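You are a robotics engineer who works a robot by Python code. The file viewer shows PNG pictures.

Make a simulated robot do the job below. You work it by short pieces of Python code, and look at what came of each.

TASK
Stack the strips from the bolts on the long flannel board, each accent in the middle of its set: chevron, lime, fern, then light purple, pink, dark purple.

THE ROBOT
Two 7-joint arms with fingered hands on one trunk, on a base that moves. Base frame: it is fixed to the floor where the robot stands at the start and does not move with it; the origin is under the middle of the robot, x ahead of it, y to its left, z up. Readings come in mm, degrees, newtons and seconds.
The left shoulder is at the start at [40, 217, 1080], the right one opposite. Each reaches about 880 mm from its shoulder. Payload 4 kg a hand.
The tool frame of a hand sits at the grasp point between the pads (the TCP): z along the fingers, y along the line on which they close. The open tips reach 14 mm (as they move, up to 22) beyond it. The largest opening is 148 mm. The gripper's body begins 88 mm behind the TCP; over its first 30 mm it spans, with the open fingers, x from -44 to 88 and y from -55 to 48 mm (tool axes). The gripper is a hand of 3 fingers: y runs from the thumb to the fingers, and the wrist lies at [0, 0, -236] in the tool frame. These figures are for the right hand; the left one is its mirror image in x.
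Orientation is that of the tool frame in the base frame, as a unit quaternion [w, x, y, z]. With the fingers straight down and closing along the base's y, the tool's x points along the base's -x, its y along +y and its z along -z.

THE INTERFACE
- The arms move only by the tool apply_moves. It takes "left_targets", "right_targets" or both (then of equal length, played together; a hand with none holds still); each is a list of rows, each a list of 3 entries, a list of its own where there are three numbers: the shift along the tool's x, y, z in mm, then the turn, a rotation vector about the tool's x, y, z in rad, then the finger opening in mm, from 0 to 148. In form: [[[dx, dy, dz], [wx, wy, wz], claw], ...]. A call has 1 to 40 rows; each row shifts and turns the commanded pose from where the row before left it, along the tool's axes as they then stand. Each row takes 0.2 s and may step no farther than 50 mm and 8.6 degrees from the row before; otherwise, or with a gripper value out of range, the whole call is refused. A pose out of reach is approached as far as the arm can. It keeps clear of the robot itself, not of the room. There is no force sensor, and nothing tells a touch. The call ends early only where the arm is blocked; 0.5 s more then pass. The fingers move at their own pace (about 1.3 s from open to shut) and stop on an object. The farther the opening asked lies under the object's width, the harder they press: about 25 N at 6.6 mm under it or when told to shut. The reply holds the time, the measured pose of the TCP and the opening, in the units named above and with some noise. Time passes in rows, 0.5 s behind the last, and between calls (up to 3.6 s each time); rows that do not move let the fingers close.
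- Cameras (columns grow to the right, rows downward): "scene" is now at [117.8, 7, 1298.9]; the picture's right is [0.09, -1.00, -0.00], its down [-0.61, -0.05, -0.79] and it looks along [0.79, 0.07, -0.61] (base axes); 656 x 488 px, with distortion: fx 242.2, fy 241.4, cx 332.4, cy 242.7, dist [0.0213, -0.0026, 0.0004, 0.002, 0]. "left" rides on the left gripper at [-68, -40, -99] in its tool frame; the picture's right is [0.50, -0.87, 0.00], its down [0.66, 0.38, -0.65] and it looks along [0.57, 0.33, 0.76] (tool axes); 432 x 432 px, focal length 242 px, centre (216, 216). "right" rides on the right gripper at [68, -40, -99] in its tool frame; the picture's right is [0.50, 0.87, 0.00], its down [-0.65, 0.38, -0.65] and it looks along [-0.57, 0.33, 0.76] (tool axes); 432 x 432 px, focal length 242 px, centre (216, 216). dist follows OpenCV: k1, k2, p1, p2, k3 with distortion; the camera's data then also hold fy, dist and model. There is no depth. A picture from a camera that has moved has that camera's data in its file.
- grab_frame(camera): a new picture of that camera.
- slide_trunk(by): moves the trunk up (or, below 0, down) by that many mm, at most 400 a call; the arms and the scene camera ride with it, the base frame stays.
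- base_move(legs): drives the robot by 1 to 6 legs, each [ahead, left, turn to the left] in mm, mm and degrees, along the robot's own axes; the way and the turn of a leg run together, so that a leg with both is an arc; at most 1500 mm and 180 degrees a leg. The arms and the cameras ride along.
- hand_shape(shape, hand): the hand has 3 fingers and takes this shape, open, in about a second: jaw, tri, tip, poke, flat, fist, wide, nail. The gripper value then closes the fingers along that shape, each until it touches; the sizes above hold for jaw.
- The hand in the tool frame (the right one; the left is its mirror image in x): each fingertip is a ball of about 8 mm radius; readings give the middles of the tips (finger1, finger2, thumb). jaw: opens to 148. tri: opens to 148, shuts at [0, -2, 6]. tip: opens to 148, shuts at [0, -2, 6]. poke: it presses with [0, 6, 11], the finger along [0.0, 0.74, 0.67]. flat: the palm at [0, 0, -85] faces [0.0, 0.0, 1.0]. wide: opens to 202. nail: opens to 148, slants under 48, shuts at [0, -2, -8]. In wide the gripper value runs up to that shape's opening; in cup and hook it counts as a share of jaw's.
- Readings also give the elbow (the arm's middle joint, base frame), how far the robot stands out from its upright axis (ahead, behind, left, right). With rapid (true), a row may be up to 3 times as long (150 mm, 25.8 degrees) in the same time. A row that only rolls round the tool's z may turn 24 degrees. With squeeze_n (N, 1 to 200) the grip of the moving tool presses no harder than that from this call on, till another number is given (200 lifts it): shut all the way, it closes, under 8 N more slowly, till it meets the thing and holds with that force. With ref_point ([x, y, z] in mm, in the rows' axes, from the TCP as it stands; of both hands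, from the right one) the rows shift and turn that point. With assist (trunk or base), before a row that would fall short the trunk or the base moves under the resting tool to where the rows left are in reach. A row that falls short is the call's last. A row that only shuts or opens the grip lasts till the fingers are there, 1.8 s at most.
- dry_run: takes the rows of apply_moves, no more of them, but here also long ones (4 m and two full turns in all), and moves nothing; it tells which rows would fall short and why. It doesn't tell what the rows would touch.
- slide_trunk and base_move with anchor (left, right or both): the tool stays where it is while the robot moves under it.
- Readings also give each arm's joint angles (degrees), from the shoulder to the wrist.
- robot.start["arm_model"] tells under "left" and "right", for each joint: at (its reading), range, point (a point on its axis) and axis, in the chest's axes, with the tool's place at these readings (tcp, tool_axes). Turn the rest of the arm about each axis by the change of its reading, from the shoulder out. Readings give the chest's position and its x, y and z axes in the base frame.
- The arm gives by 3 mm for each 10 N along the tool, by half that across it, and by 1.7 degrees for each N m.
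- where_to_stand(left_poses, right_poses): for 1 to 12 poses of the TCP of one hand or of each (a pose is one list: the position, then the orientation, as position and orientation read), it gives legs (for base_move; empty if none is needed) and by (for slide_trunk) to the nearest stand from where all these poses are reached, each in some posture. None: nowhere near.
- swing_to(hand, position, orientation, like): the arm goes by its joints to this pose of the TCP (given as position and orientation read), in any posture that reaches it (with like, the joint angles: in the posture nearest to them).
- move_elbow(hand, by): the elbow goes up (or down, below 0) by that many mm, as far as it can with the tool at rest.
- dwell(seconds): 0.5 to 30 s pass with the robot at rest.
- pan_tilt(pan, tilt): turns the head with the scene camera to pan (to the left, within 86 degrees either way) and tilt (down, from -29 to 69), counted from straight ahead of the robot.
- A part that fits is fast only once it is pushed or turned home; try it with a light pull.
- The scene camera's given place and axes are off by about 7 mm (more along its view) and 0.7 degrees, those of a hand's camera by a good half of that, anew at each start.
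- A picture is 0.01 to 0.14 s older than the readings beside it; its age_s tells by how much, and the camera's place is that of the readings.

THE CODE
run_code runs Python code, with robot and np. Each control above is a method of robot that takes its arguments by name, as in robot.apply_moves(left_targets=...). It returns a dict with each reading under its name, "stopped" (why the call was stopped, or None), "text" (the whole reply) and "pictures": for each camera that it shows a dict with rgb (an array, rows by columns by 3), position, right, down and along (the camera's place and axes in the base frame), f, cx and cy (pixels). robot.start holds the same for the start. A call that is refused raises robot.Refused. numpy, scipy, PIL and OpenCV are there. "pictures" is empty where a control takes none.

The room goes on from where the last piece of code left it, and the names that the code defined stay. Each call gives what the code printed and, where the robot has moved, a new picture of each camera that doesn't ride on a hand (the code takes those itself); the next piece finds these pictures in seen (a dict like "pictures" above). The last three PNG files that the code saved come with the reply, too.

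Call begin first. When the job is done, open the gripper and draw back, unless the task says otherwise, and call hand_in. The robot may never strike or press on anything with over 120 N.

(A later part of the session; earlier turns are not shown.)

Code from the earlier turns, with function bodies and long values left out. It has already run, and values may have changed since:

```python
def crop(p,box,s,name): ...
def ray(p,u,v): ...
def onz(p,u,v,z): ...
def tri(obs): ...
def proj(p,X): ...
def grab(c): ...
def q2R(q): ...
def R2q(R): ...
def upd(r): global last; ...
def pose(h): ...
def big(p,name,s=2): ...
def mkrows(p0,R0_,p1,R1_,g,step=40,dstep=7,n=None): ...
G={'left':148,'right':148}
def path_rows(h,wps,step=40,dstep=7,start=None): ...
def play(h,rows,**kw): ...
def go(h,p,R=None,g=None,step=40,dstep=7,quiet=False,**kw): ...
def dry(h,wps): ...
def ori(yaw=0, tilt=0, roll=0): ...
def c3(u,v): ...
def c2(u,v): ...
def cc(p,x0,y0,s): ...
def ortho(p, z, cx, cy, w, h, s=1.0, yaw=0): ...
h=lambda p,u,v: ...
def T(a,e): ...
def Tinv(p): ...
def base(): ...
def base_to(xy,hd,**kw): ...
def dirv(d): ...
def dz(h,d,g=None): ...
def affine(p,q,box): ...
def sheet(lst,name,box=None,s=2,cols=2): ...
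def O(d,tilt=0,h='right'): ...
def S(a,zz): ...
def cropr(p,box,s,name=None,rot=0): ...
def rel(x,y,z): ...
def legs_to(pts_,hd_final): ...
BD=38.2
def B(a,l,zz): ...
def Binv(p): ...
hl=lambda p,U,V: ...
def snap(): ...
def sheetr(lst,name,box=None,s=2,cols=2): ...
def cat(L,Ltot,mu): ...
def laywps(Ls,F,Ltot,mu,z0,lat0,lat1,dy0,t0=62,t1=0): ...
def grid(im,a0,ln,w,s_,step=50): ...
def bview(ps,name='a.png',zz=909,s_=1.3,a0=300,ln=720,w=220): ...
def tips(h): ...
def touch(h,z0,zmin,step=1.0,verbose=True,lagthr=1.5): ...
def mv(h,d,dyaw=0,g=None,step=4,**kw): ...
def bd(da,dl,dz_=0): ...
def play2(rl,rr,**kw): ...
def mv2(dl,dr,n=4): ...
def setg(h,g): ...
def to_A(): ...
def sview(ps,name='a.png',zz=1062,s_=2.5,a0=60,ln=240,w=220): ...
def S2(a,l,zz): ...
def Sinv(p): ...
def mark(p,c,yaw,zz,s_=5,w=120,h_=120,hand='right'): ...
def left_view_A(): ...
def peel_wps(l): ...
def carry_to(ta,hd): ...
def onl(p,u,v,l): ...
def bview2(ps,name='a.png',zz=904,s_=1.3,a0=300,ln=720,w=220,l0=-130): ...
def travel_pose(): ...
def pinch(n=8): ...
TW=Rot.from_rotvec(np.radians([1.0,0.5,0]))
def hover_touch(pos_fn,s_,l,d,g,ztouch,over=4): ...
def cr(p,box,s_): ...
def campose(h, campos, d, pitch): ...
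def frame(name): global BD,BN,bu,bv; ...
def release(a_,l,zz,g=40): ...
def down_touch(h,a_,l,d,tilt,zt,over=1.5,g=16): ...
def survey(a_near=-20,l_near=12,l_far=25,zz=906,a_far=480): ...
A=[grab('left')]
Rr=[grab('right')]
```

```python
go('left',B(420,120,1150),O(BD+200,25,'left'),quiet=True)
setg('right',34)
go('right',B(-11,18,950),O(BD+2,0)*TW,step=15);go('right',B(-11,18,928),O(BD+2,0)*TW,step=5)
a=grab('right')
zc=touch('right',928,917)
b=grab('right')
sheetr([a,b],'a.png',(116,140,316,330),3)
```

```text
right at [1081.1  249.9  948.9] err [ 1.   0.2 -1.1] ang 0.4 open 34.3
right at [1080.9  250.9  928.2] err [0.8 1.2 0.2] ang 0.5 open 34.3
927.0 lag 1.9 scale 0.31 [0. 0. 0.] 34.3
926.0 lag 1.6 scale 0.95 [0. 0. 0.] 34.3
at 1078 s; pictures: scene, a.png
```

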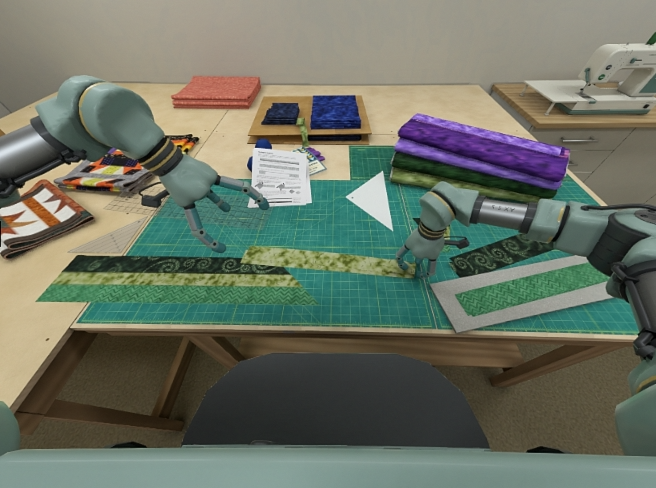

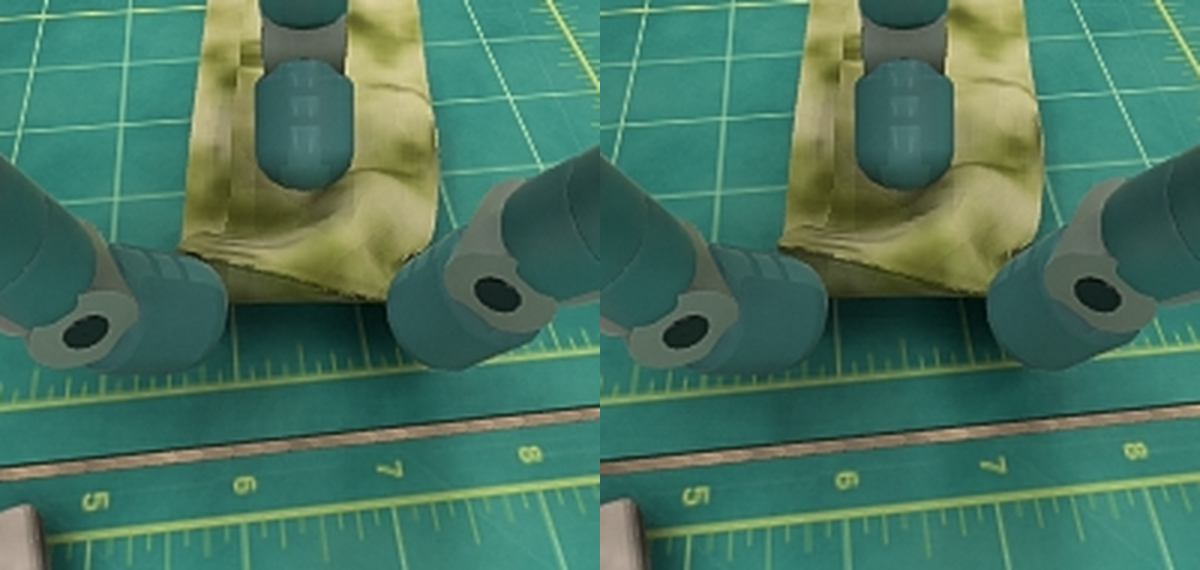

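```python
for i in range(6):
    r=dz('right',-1.5);print(926-1.5*(i+1),r['right_position'][2])
b=grab('right');cropr(b,(116,120,316,300),4,'b.png',180)
pinch(10)
```

```text
924.5 925.7
923.0 922.3
921.5 922.9
920.0 920.6
918.5 920.1
917.0 917.7
[1079.6, 249.9, 917.8] 15.4 [[13.9, 7.8, 6.6], [-15.2, 8.4, 6.4], [-0.1, -14.3, 6.3]]
[1080.4, 250.1, 919.9] 0.0 [[6.7, 3.2, 7.9], [-9.1, 4.9, 7.1], [0.2, -7.2, 7.7]]
[1080.1, 250.3, 930.2] 0.0 [[7.2, 0.8, 7.5], [-8.3, 6.6, 7.9], [-0.6, -5.8, 7.1]]
[1080.0, 252.1, 950.3] 0.0 [[7.2, 0.8, 7.5], [-8.3, 6.6, 7.9], [-0.6, -5.8, 7.1]]
at 1086 s; pictures: scene, b.png, a.png
```

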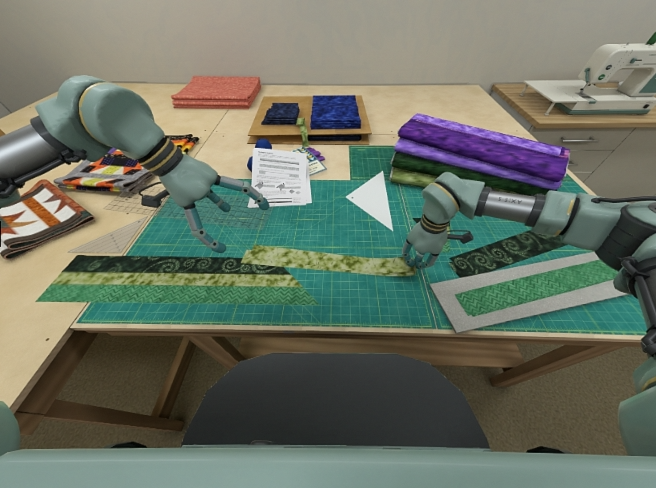

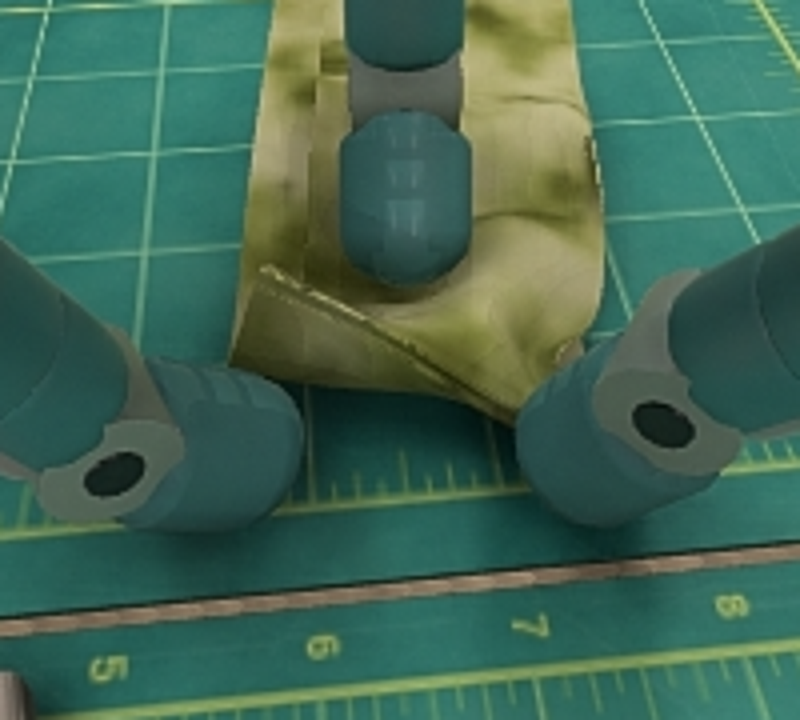

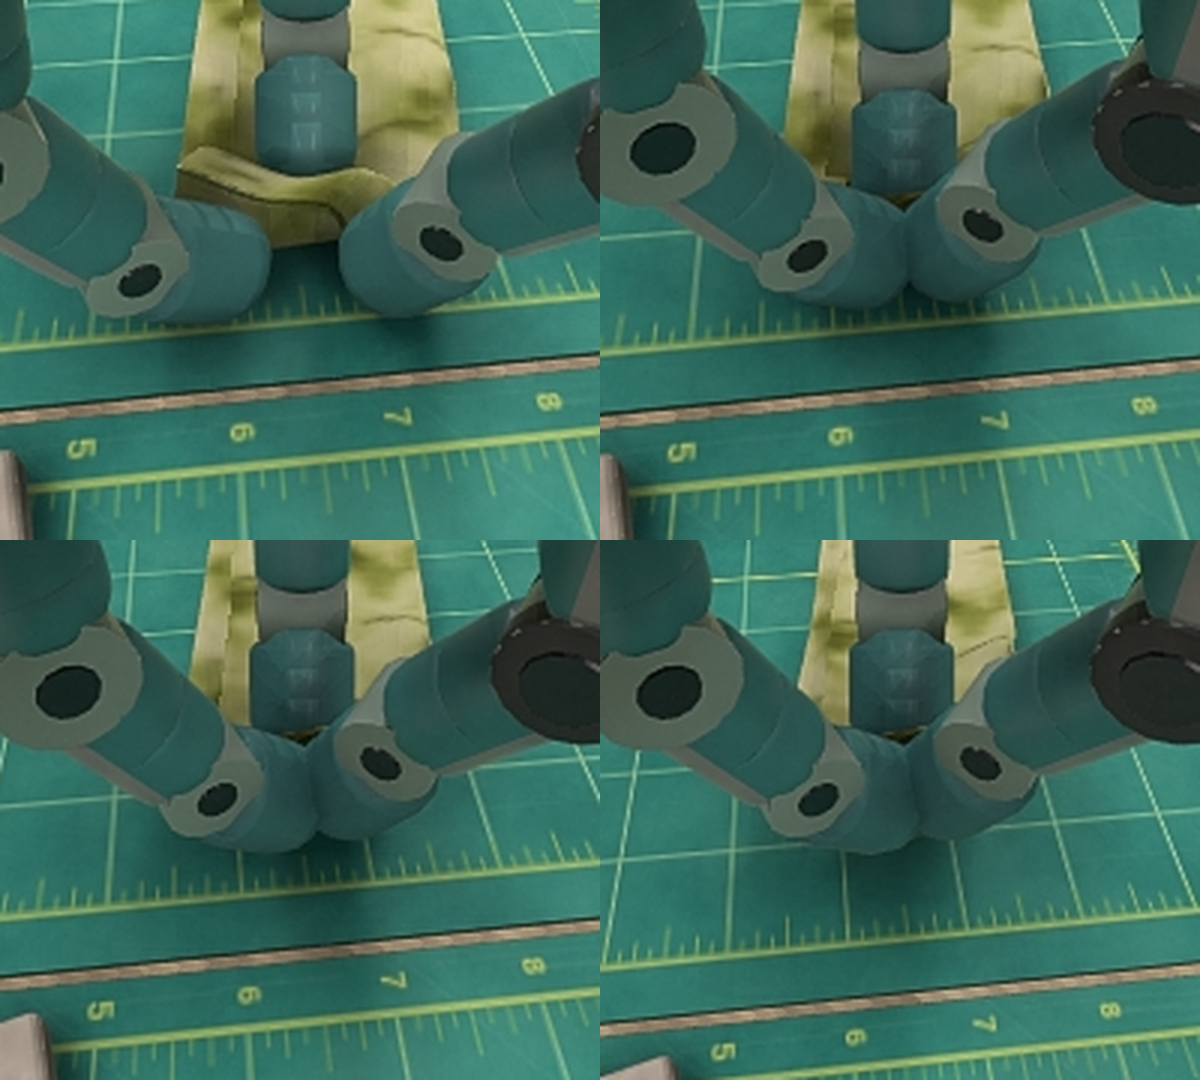

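```python
go('left',rel(330,430,1250),O(base()[2]-30,25,'left'),quiet=True)
upd(robot.hand_shape(shape='wide',hand='left'));G['left']=202
w=[(B(10,18,1010),O(BD+2,10)),(B(90,20,1130),O(BD+2,25)),(B(200,25,1270),O(BD+2,42)),(B(290,25,1400),O(BD+2,52)),(B(310,25,1500),O(BD+2,55))]
dry('right',w)
r=play('right',path_rows('right',w[:2],step=12,dstep=3));a=grab('right');s1=grab('scene');print(r['right_opening'],r['right_fingertips'])
r=play('right',path_rows('right',w[2:],step=15,dstep=3));upd(robot.dwell(seconds=2));b=grab('right');print(r['right_opening'],r['right_fingertips'])
upd(robot.pan_tilt(pan=0,tilt=35));s=grab('scene')
sheetr([a,b],'b.png',(86,150,346,432),2.3);cropr(s,(200,0,460,400),2.5,'a.png');cropr(s1,(230,130,480,320),4,'c.png')
```

```text
every row is in reach
right fingertips at the last pose, as now bent (base frame): [[1388.0, 346.0, 1490.0], [1398.0, 348.0, 1502.0], [1392.0, 339.0, 1492.0]]
0.0 [[5.5, -1.8, 6.0], [-7.3, 7.0, 7.8], [-0.6, -5.8, 7.1]]
0.0 [[5.5, -1.8, 6.0], [-7.3, 7.0, 7.8], [-0.6, -5.8, 7.1]]
at 1108 s; pictures: scene, b.png, a.png, c.png
```

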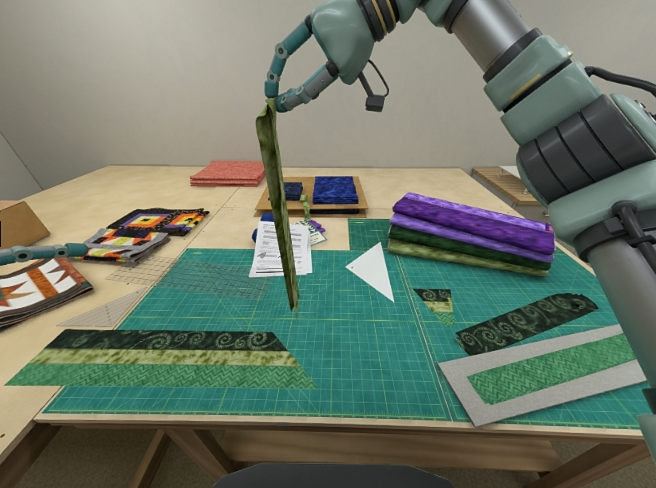

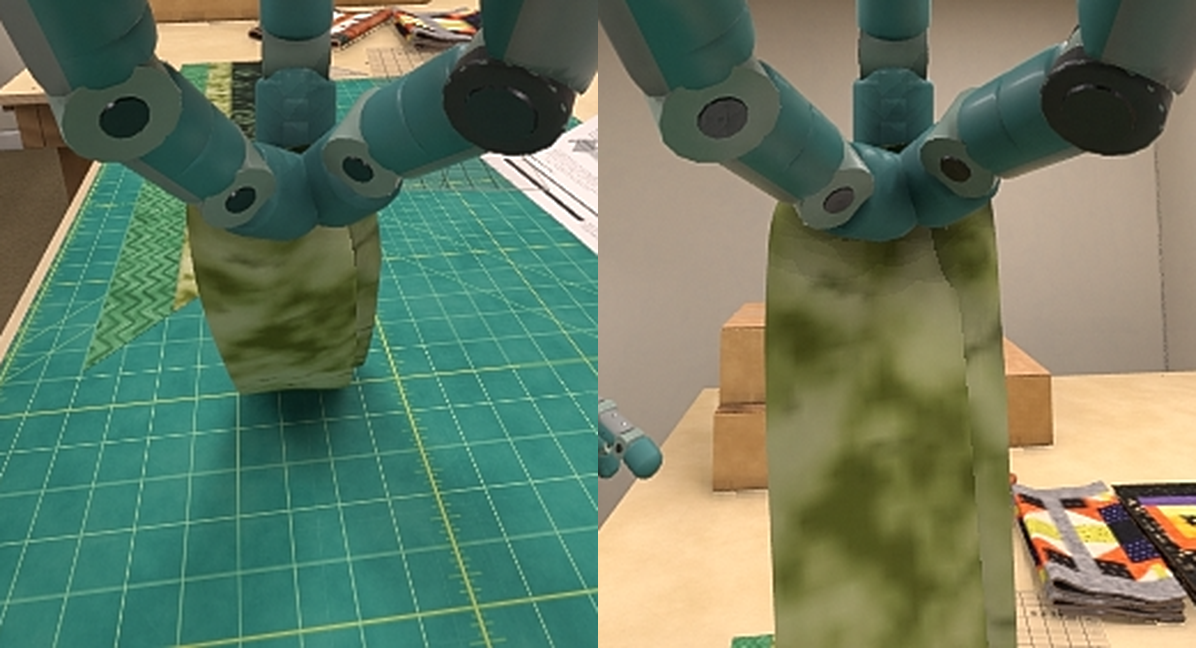

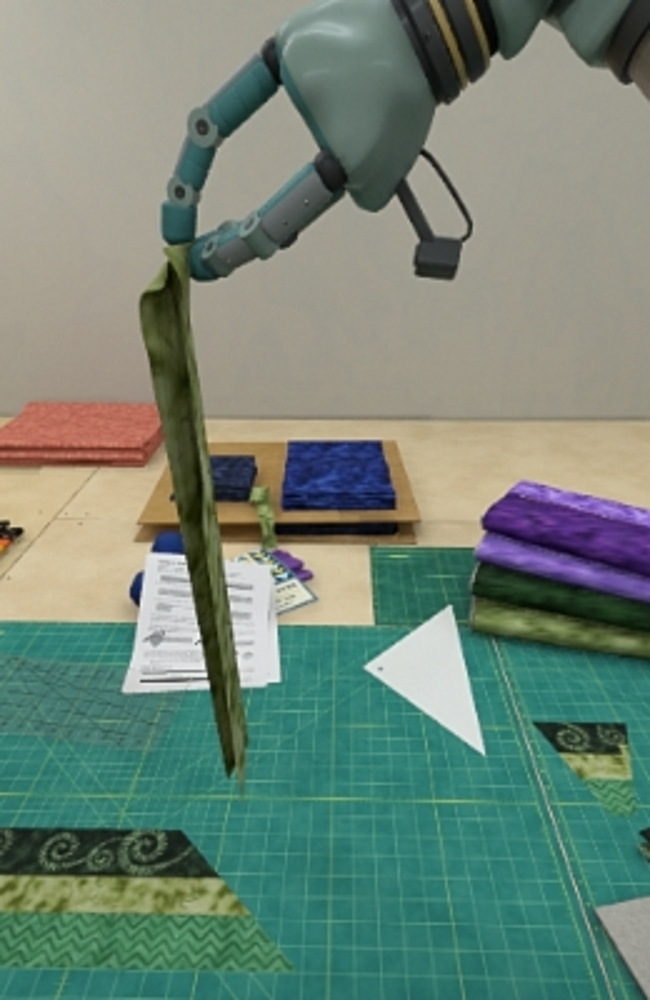

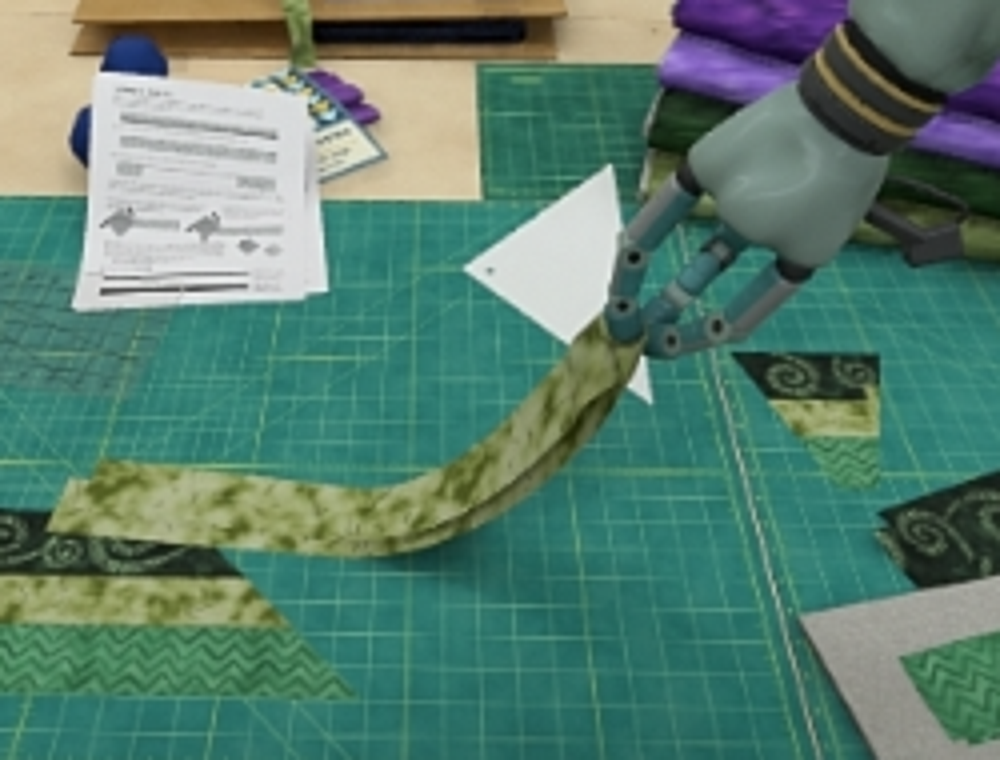

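```python
go('right',rel(640,-210,1540),O(base()[2]+45,58),step=15,dstep=3)
go('left',rel(420,250,1200),O(base()[2]-50,15,'left'),quiet=True)
r=upd(robot.base_move(legs=legs_to([T(270,-335)],-65)));print(base(),Tinv(base()),r['stopped'])
frame('board');upd(robot.pan_tilt(pan=0,tilt=50))
upd(robot.hand_shape(shape='jaw',hand='left'));G['left']=148;setg('left',100)
w=[(B(200,0,1080),O(BD+185,15,'left')),(B(70,-8,1000),O(BD+182,10,'left')),(B(50,-8,930),O(BD+182,15,'left')),(B(25,-8,930),O(BD+182,15,'left'))]
dry('left',w)
r=play('left',path_rows('left',w[:1]));l0=grab('left')
r=play('left',path_rows('left',w[1:2]));l=grab('left')
bview([l0,l],a0=100,ln=260,s_=2.5,zz=912);cropr(l,(110,110,330,330),4,'b.png',180)
```

```text
right at [1157.5  146.5 1540. ] err [-1.4  1.9  0. ] ang 0.3 open 0.0
[413.1 511.2 -64.6] [ 263.5 -334.1] None
every row is in reach
left fingertips at the last pose, as now bent (base frame): [[529.0, 28.0, 916.0], [497.0, -64.0, 939.0], [594.0, -48.0, 916.0]]
at 1132 s; pictures: scene, a.png, b.png
```

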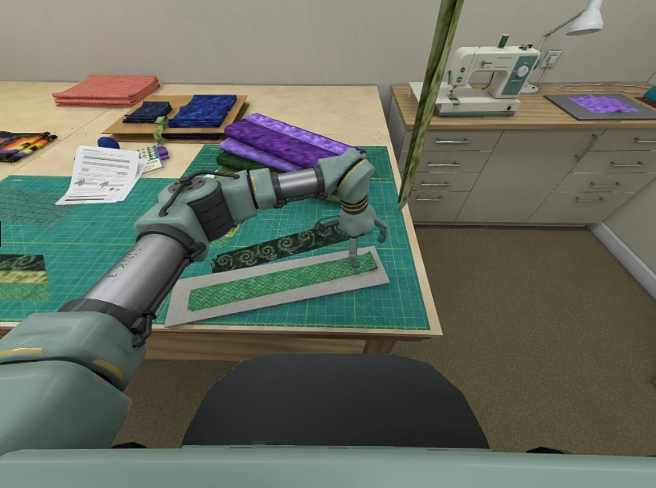

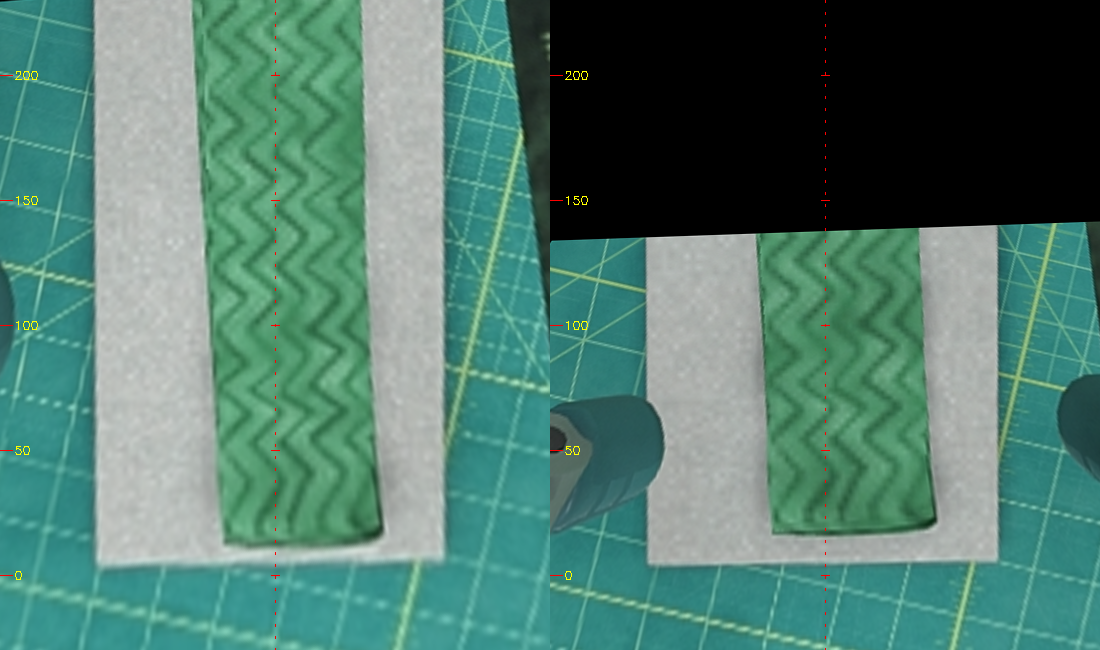

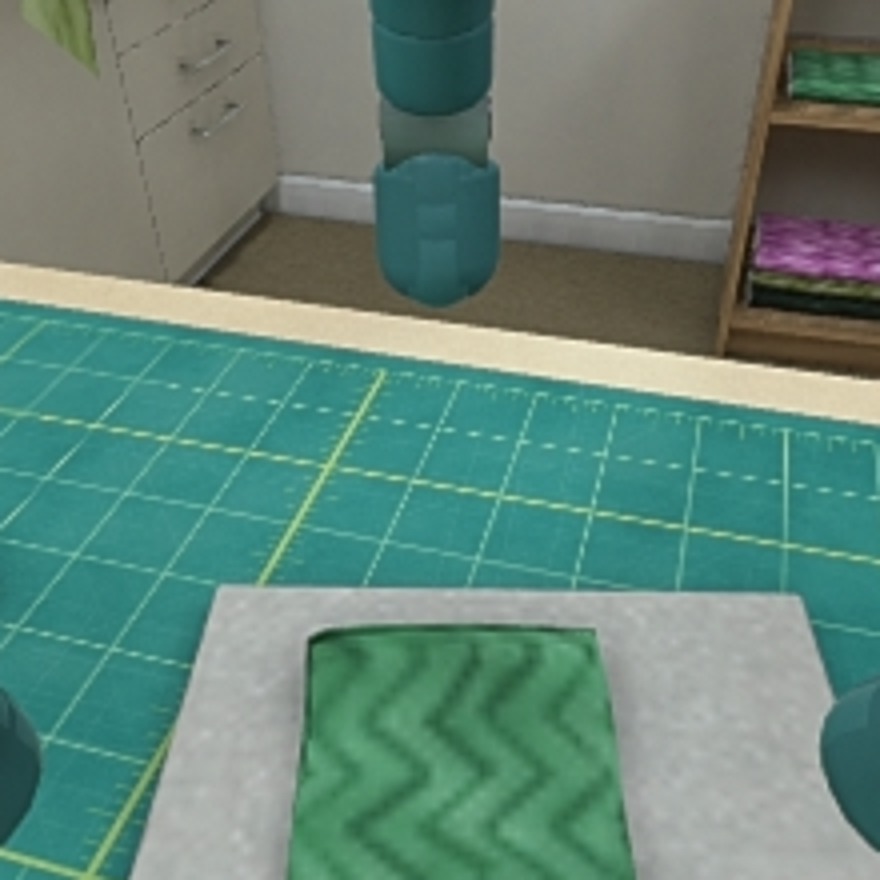

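```python
down_touch('left',58,-8,BD+182,15,927.5,over=2,g=20)
A=[grab('left')]
for i in range(2):
    r=mv('left',bd(-9,0.5),step=3);A.append(grab('left'))
mv('left',bd(0,0,30),step=6)
go('left',B(70,-8,1000),O(BD+182,10,'left'),g=100,quiet=True);setg('left',100);l=grab('left');A.append(l)
sheetr(A,'b.png',(116,120,316,300),3)
go('left',B(480,5,1090),O(BD+182,0,'left'),quiet=True);l1=grab('left');s=grab('scene')
bview([l1,l,s],zz=912);cropr(s,(340,230,400,300),10,'c.png')
```

```text
left [(931.0, -1.2), (929.5, -1.1), (928.0, 0.1), (926.5, 1.8), (925.5, 2.4)]
at 1151 s; pictures: scene, b.png, a.png, c.png
```

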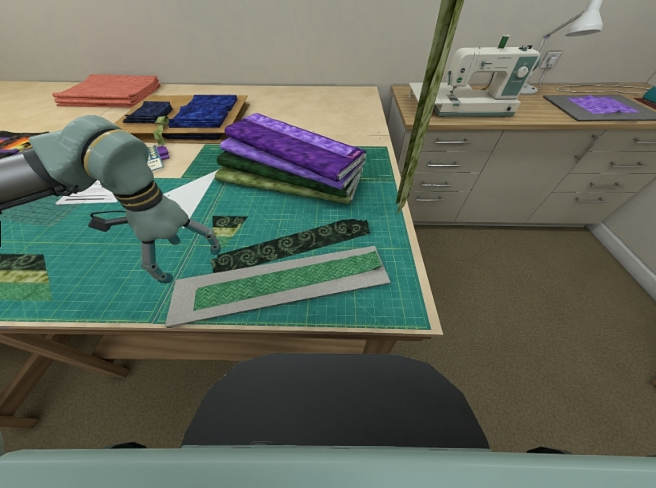

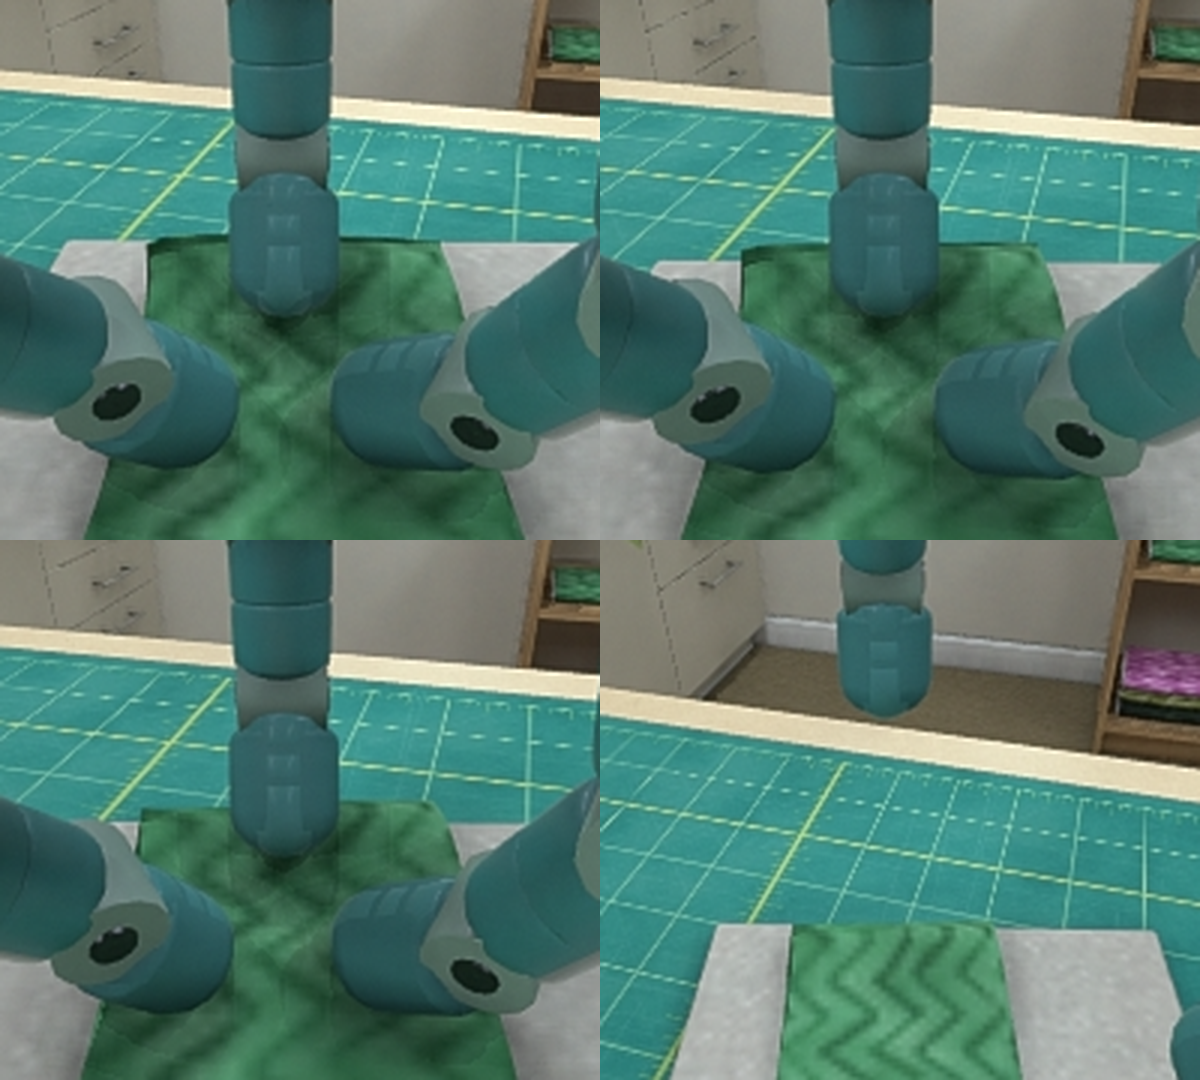

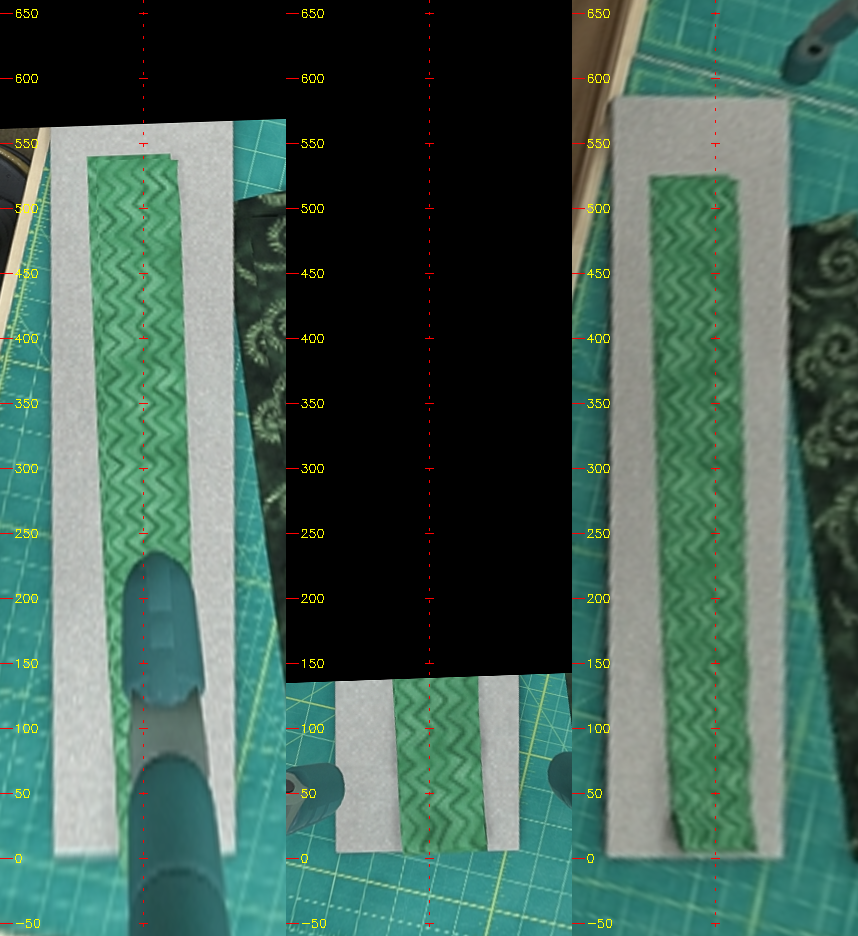

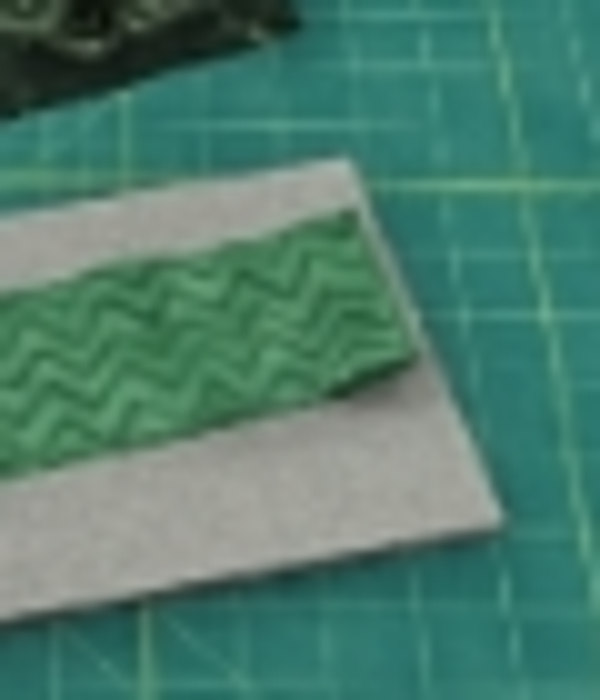

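```python
down_touch('left',14,-10,BD+182,15,927,over=2.5,g=30)
mv('left',bd(0,0,30),step=6)
go('left',B(300,40,1120),O(BD+190,10,'left'),g=148,quiet=True)
upd(robot.hand_shape(shape='wide',hand='left'));G['left']=202
go('left',B(600,60,1150),O(BD+200,10,'left'),quiet=True)
r=upd(robot.base_move(legs=legs_to([T(335,-335)],-52)));print(base(),Tinv(base()),r['stopped'])
upd(robot.pan_tilt(pan=5,tilt=50))
def left_view_board():
    r=play('left',path_rows('left',[(B(780,100,1170),O(BD+180+20,15,'left')),(B(780,40,1090),O(BD+187,10,'left'))]))
left_view_board()
r=play('right',path_rows('right',[(B(300,-30,1540),O(BD-20,58)),(B(530,10,1500),O(BD,58))],step=15,dstep=3));print(r['right_joint angles'],r['right_fingertips'])
upd(robot.dwell(seconds=4))
fr=[];b=snap();s=grab('scene')
cropr(b,(150,180,280,360),5,'a.png',180);cropr(s,(200,150,320,310),6,'b.png')
```

```text
left [(930.5, 0.5), (929.0, 0.5), (927.5, 0.9), (926.0, 2.1), (924.5, 3.4)]
[482.  540.8 -52.1] [ 338.5 -332.4] None
[111.8, 1.6, -57.9, 66.1, -90.3, 83.8, 82.7] [[5.5, -1.8, 6.0], [-7.3, 7.0, 7.8], [-0.1, -5.5, 7.1]]
at 1189 s; pictures: scene, a.png, b.png
```

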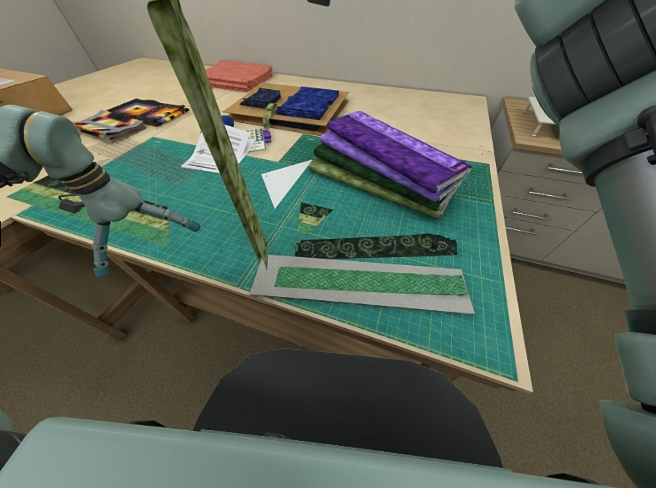

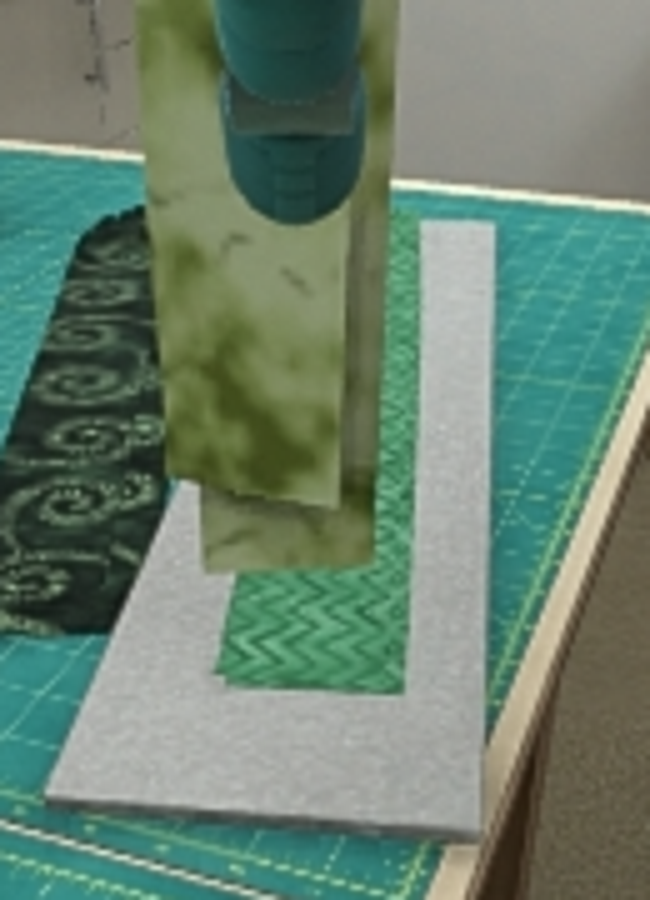

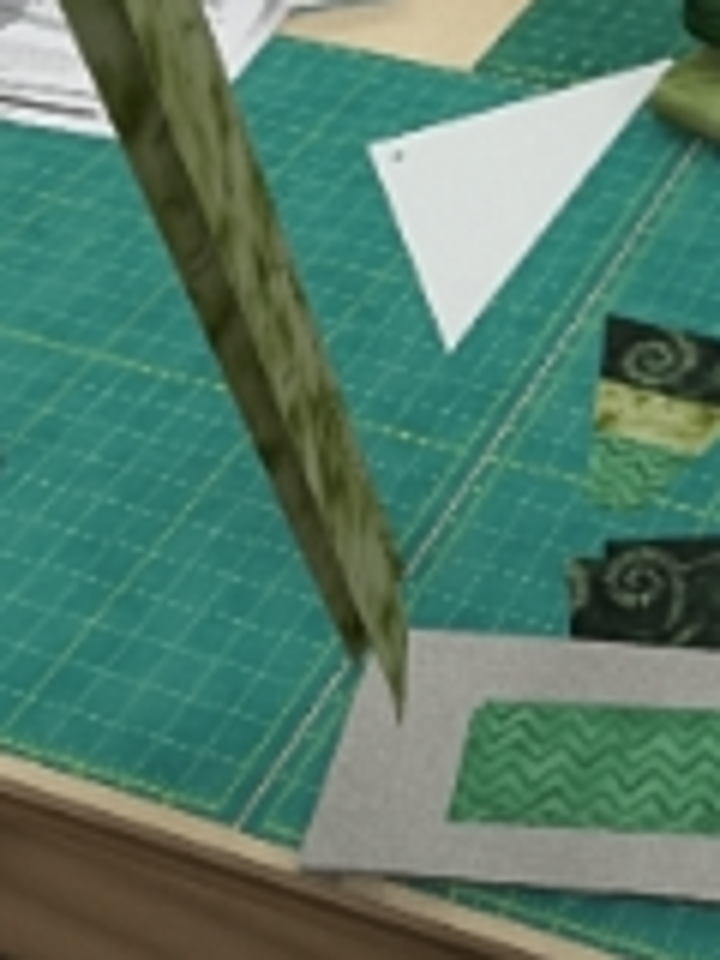

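```python
q=cr(b,(150,180,280,360),5)
X,e=tri([q(372,567),(s,200+400/6,150+726/6)]);print(Binv(X),e)
zb=X[2]+3
cL=Binv(onz(*q(372,567),zb));cR=Binv(onz(*q(204,573),zb));print(cL,cR,np.linalg.norm(cL-cR))
mid=(cL+cR)/2;LAT=10+(9-mid[1]);A0=530+(555-mid[0]);ZC=1500-(zb-912);DY=-4;print(LAT,A0,ZC)
def touchdown(A0,LAT,ZC,DY,t=58):
    go('right',B(A0,LAT,ZC+22),O(BD+DY,t),step=3,dstep=1.5,quiet=True);upd(robot.dwell(seconds=4))
    for a_,z_ in [(A0-1,ZC-3),(A0-20,ZC-22),(A0-60,ZC-42)]:
        go('right',B(a_,LAT,z_),O(BD+DY,t),step=4,dstep=2,quiet=True);snap()
fr=[];touchdown(A0,LAT,ZC,DY)
sheetr(fr,'b.png',(150,100,290,260),3,3)
bview(fr,a0=500,ln=300,w=200,s_=1.8,zz=911)
```

```text
[540.2  30.7 962.3] [3.4, 3.4]
[541.8  27.9 965.3] [552.3 -25.1 965.3] 54.08937610266435
17.609957531660374 537.9475199006954 1446.744255355553
at 1207 s; pictures: scene, b.png, a.png
```

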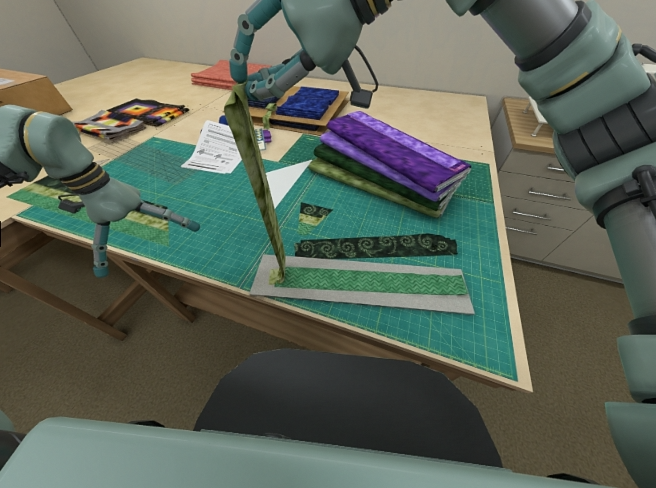

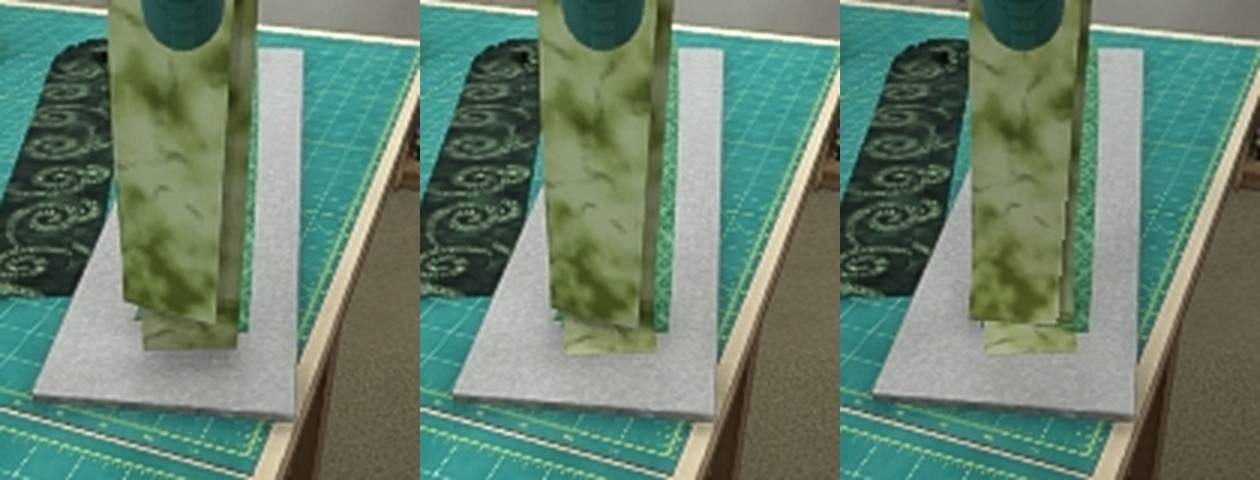

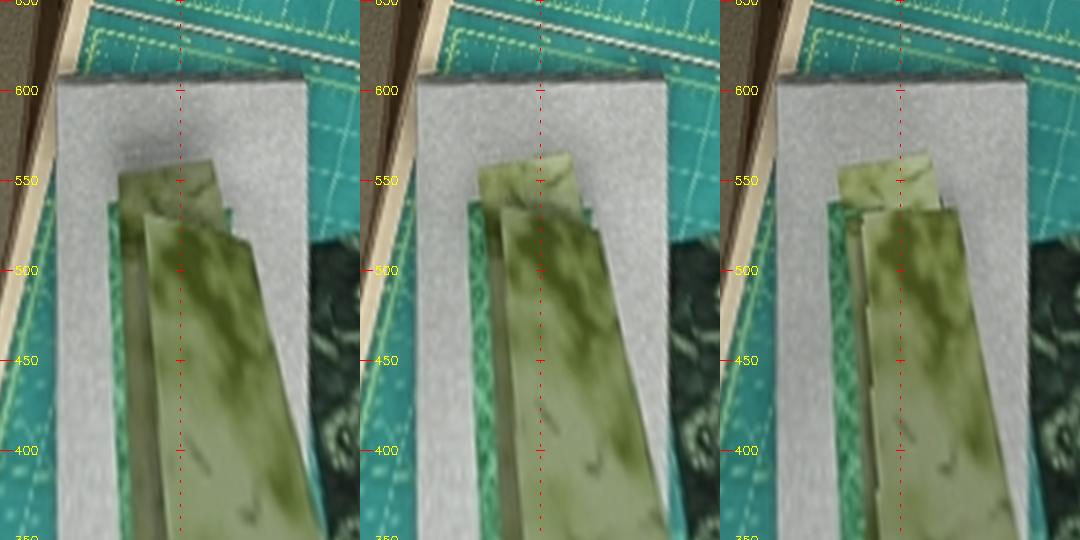

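```python
fr=[];F=556
w1=laywps([30,45,60,80,100,125,150],F,535,0.7,912,LAT,-9,DY,t0=58)
r=play('right',path_rows('right',w1[:3],step=5,dstep=2));snap()
r=play('right',path_rows('right',w1[3:],step=7,dstep=2));snap()
w2=laywps([200,250,300,350,400],F-3,524,0.45,918,LAT,-9,DY,t0=58)
r=play('right',path_rows('right',w2,step=8,dstep=2));snap();print(Binv(r['right_position']))
s=grab('scene');a=grab('right')
bview(fr+[s,a],zz=911,w=180)
```

```text
[ 38.5  -8.8 956. ]
at 1233 s; pictures: scene, a.png
```

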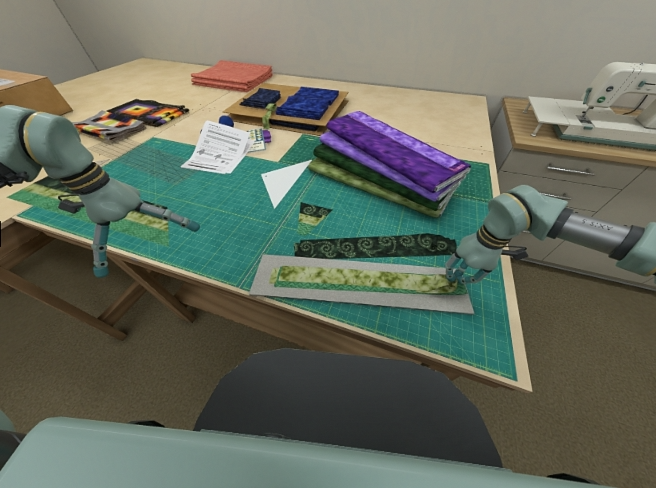

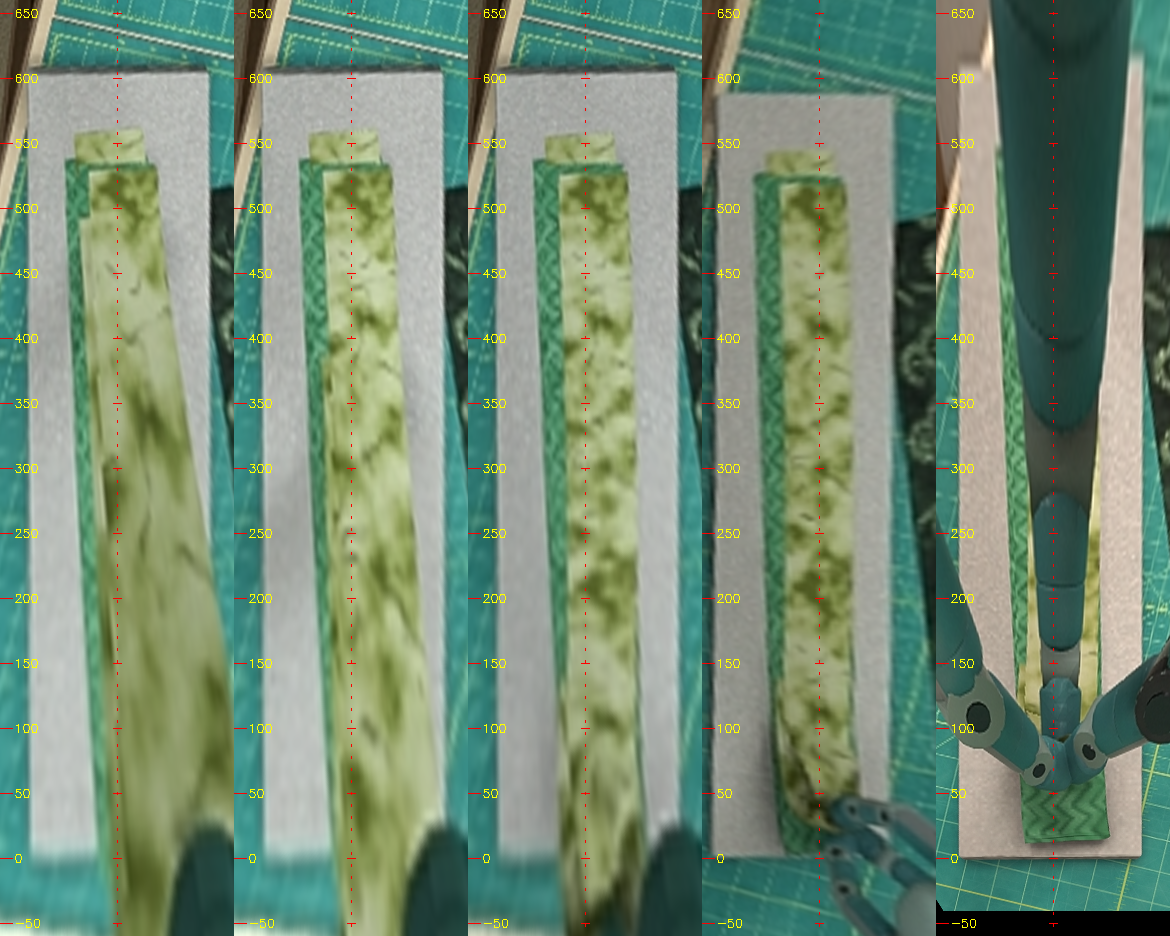

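```python
go('right',B(29,-9,944),O(BD,20),step=3,dstep=3,quiet=True)
go('right',B(24,-9,935),O(BD,25),step=3,dstep=3)
A=[grab('right')]
r=play('right',[[[0,0,0],[0,0,0],26]],squeeze_n=200);A.append(grab('right'))
mv('right',bd(-22,0,3),step=4);A.append(grab('right'))
go('right',B(-30,-9,965),O(BD,25),step=8,quiet=True);setg('right',100);A.append(grab('right'))
sheetr(A,'b.png',(116,130,316,310),3)
fr=[];snap();s=grab('scene');bview(fr+[s],zz=911,w=180)
```

```text
right at [541.9 -29.3 934.3] err [ 1.2 -0.1 -0.7] ang 0.2 open 0.0
at 1241 s; pictures: scene, b.png, a.png
```

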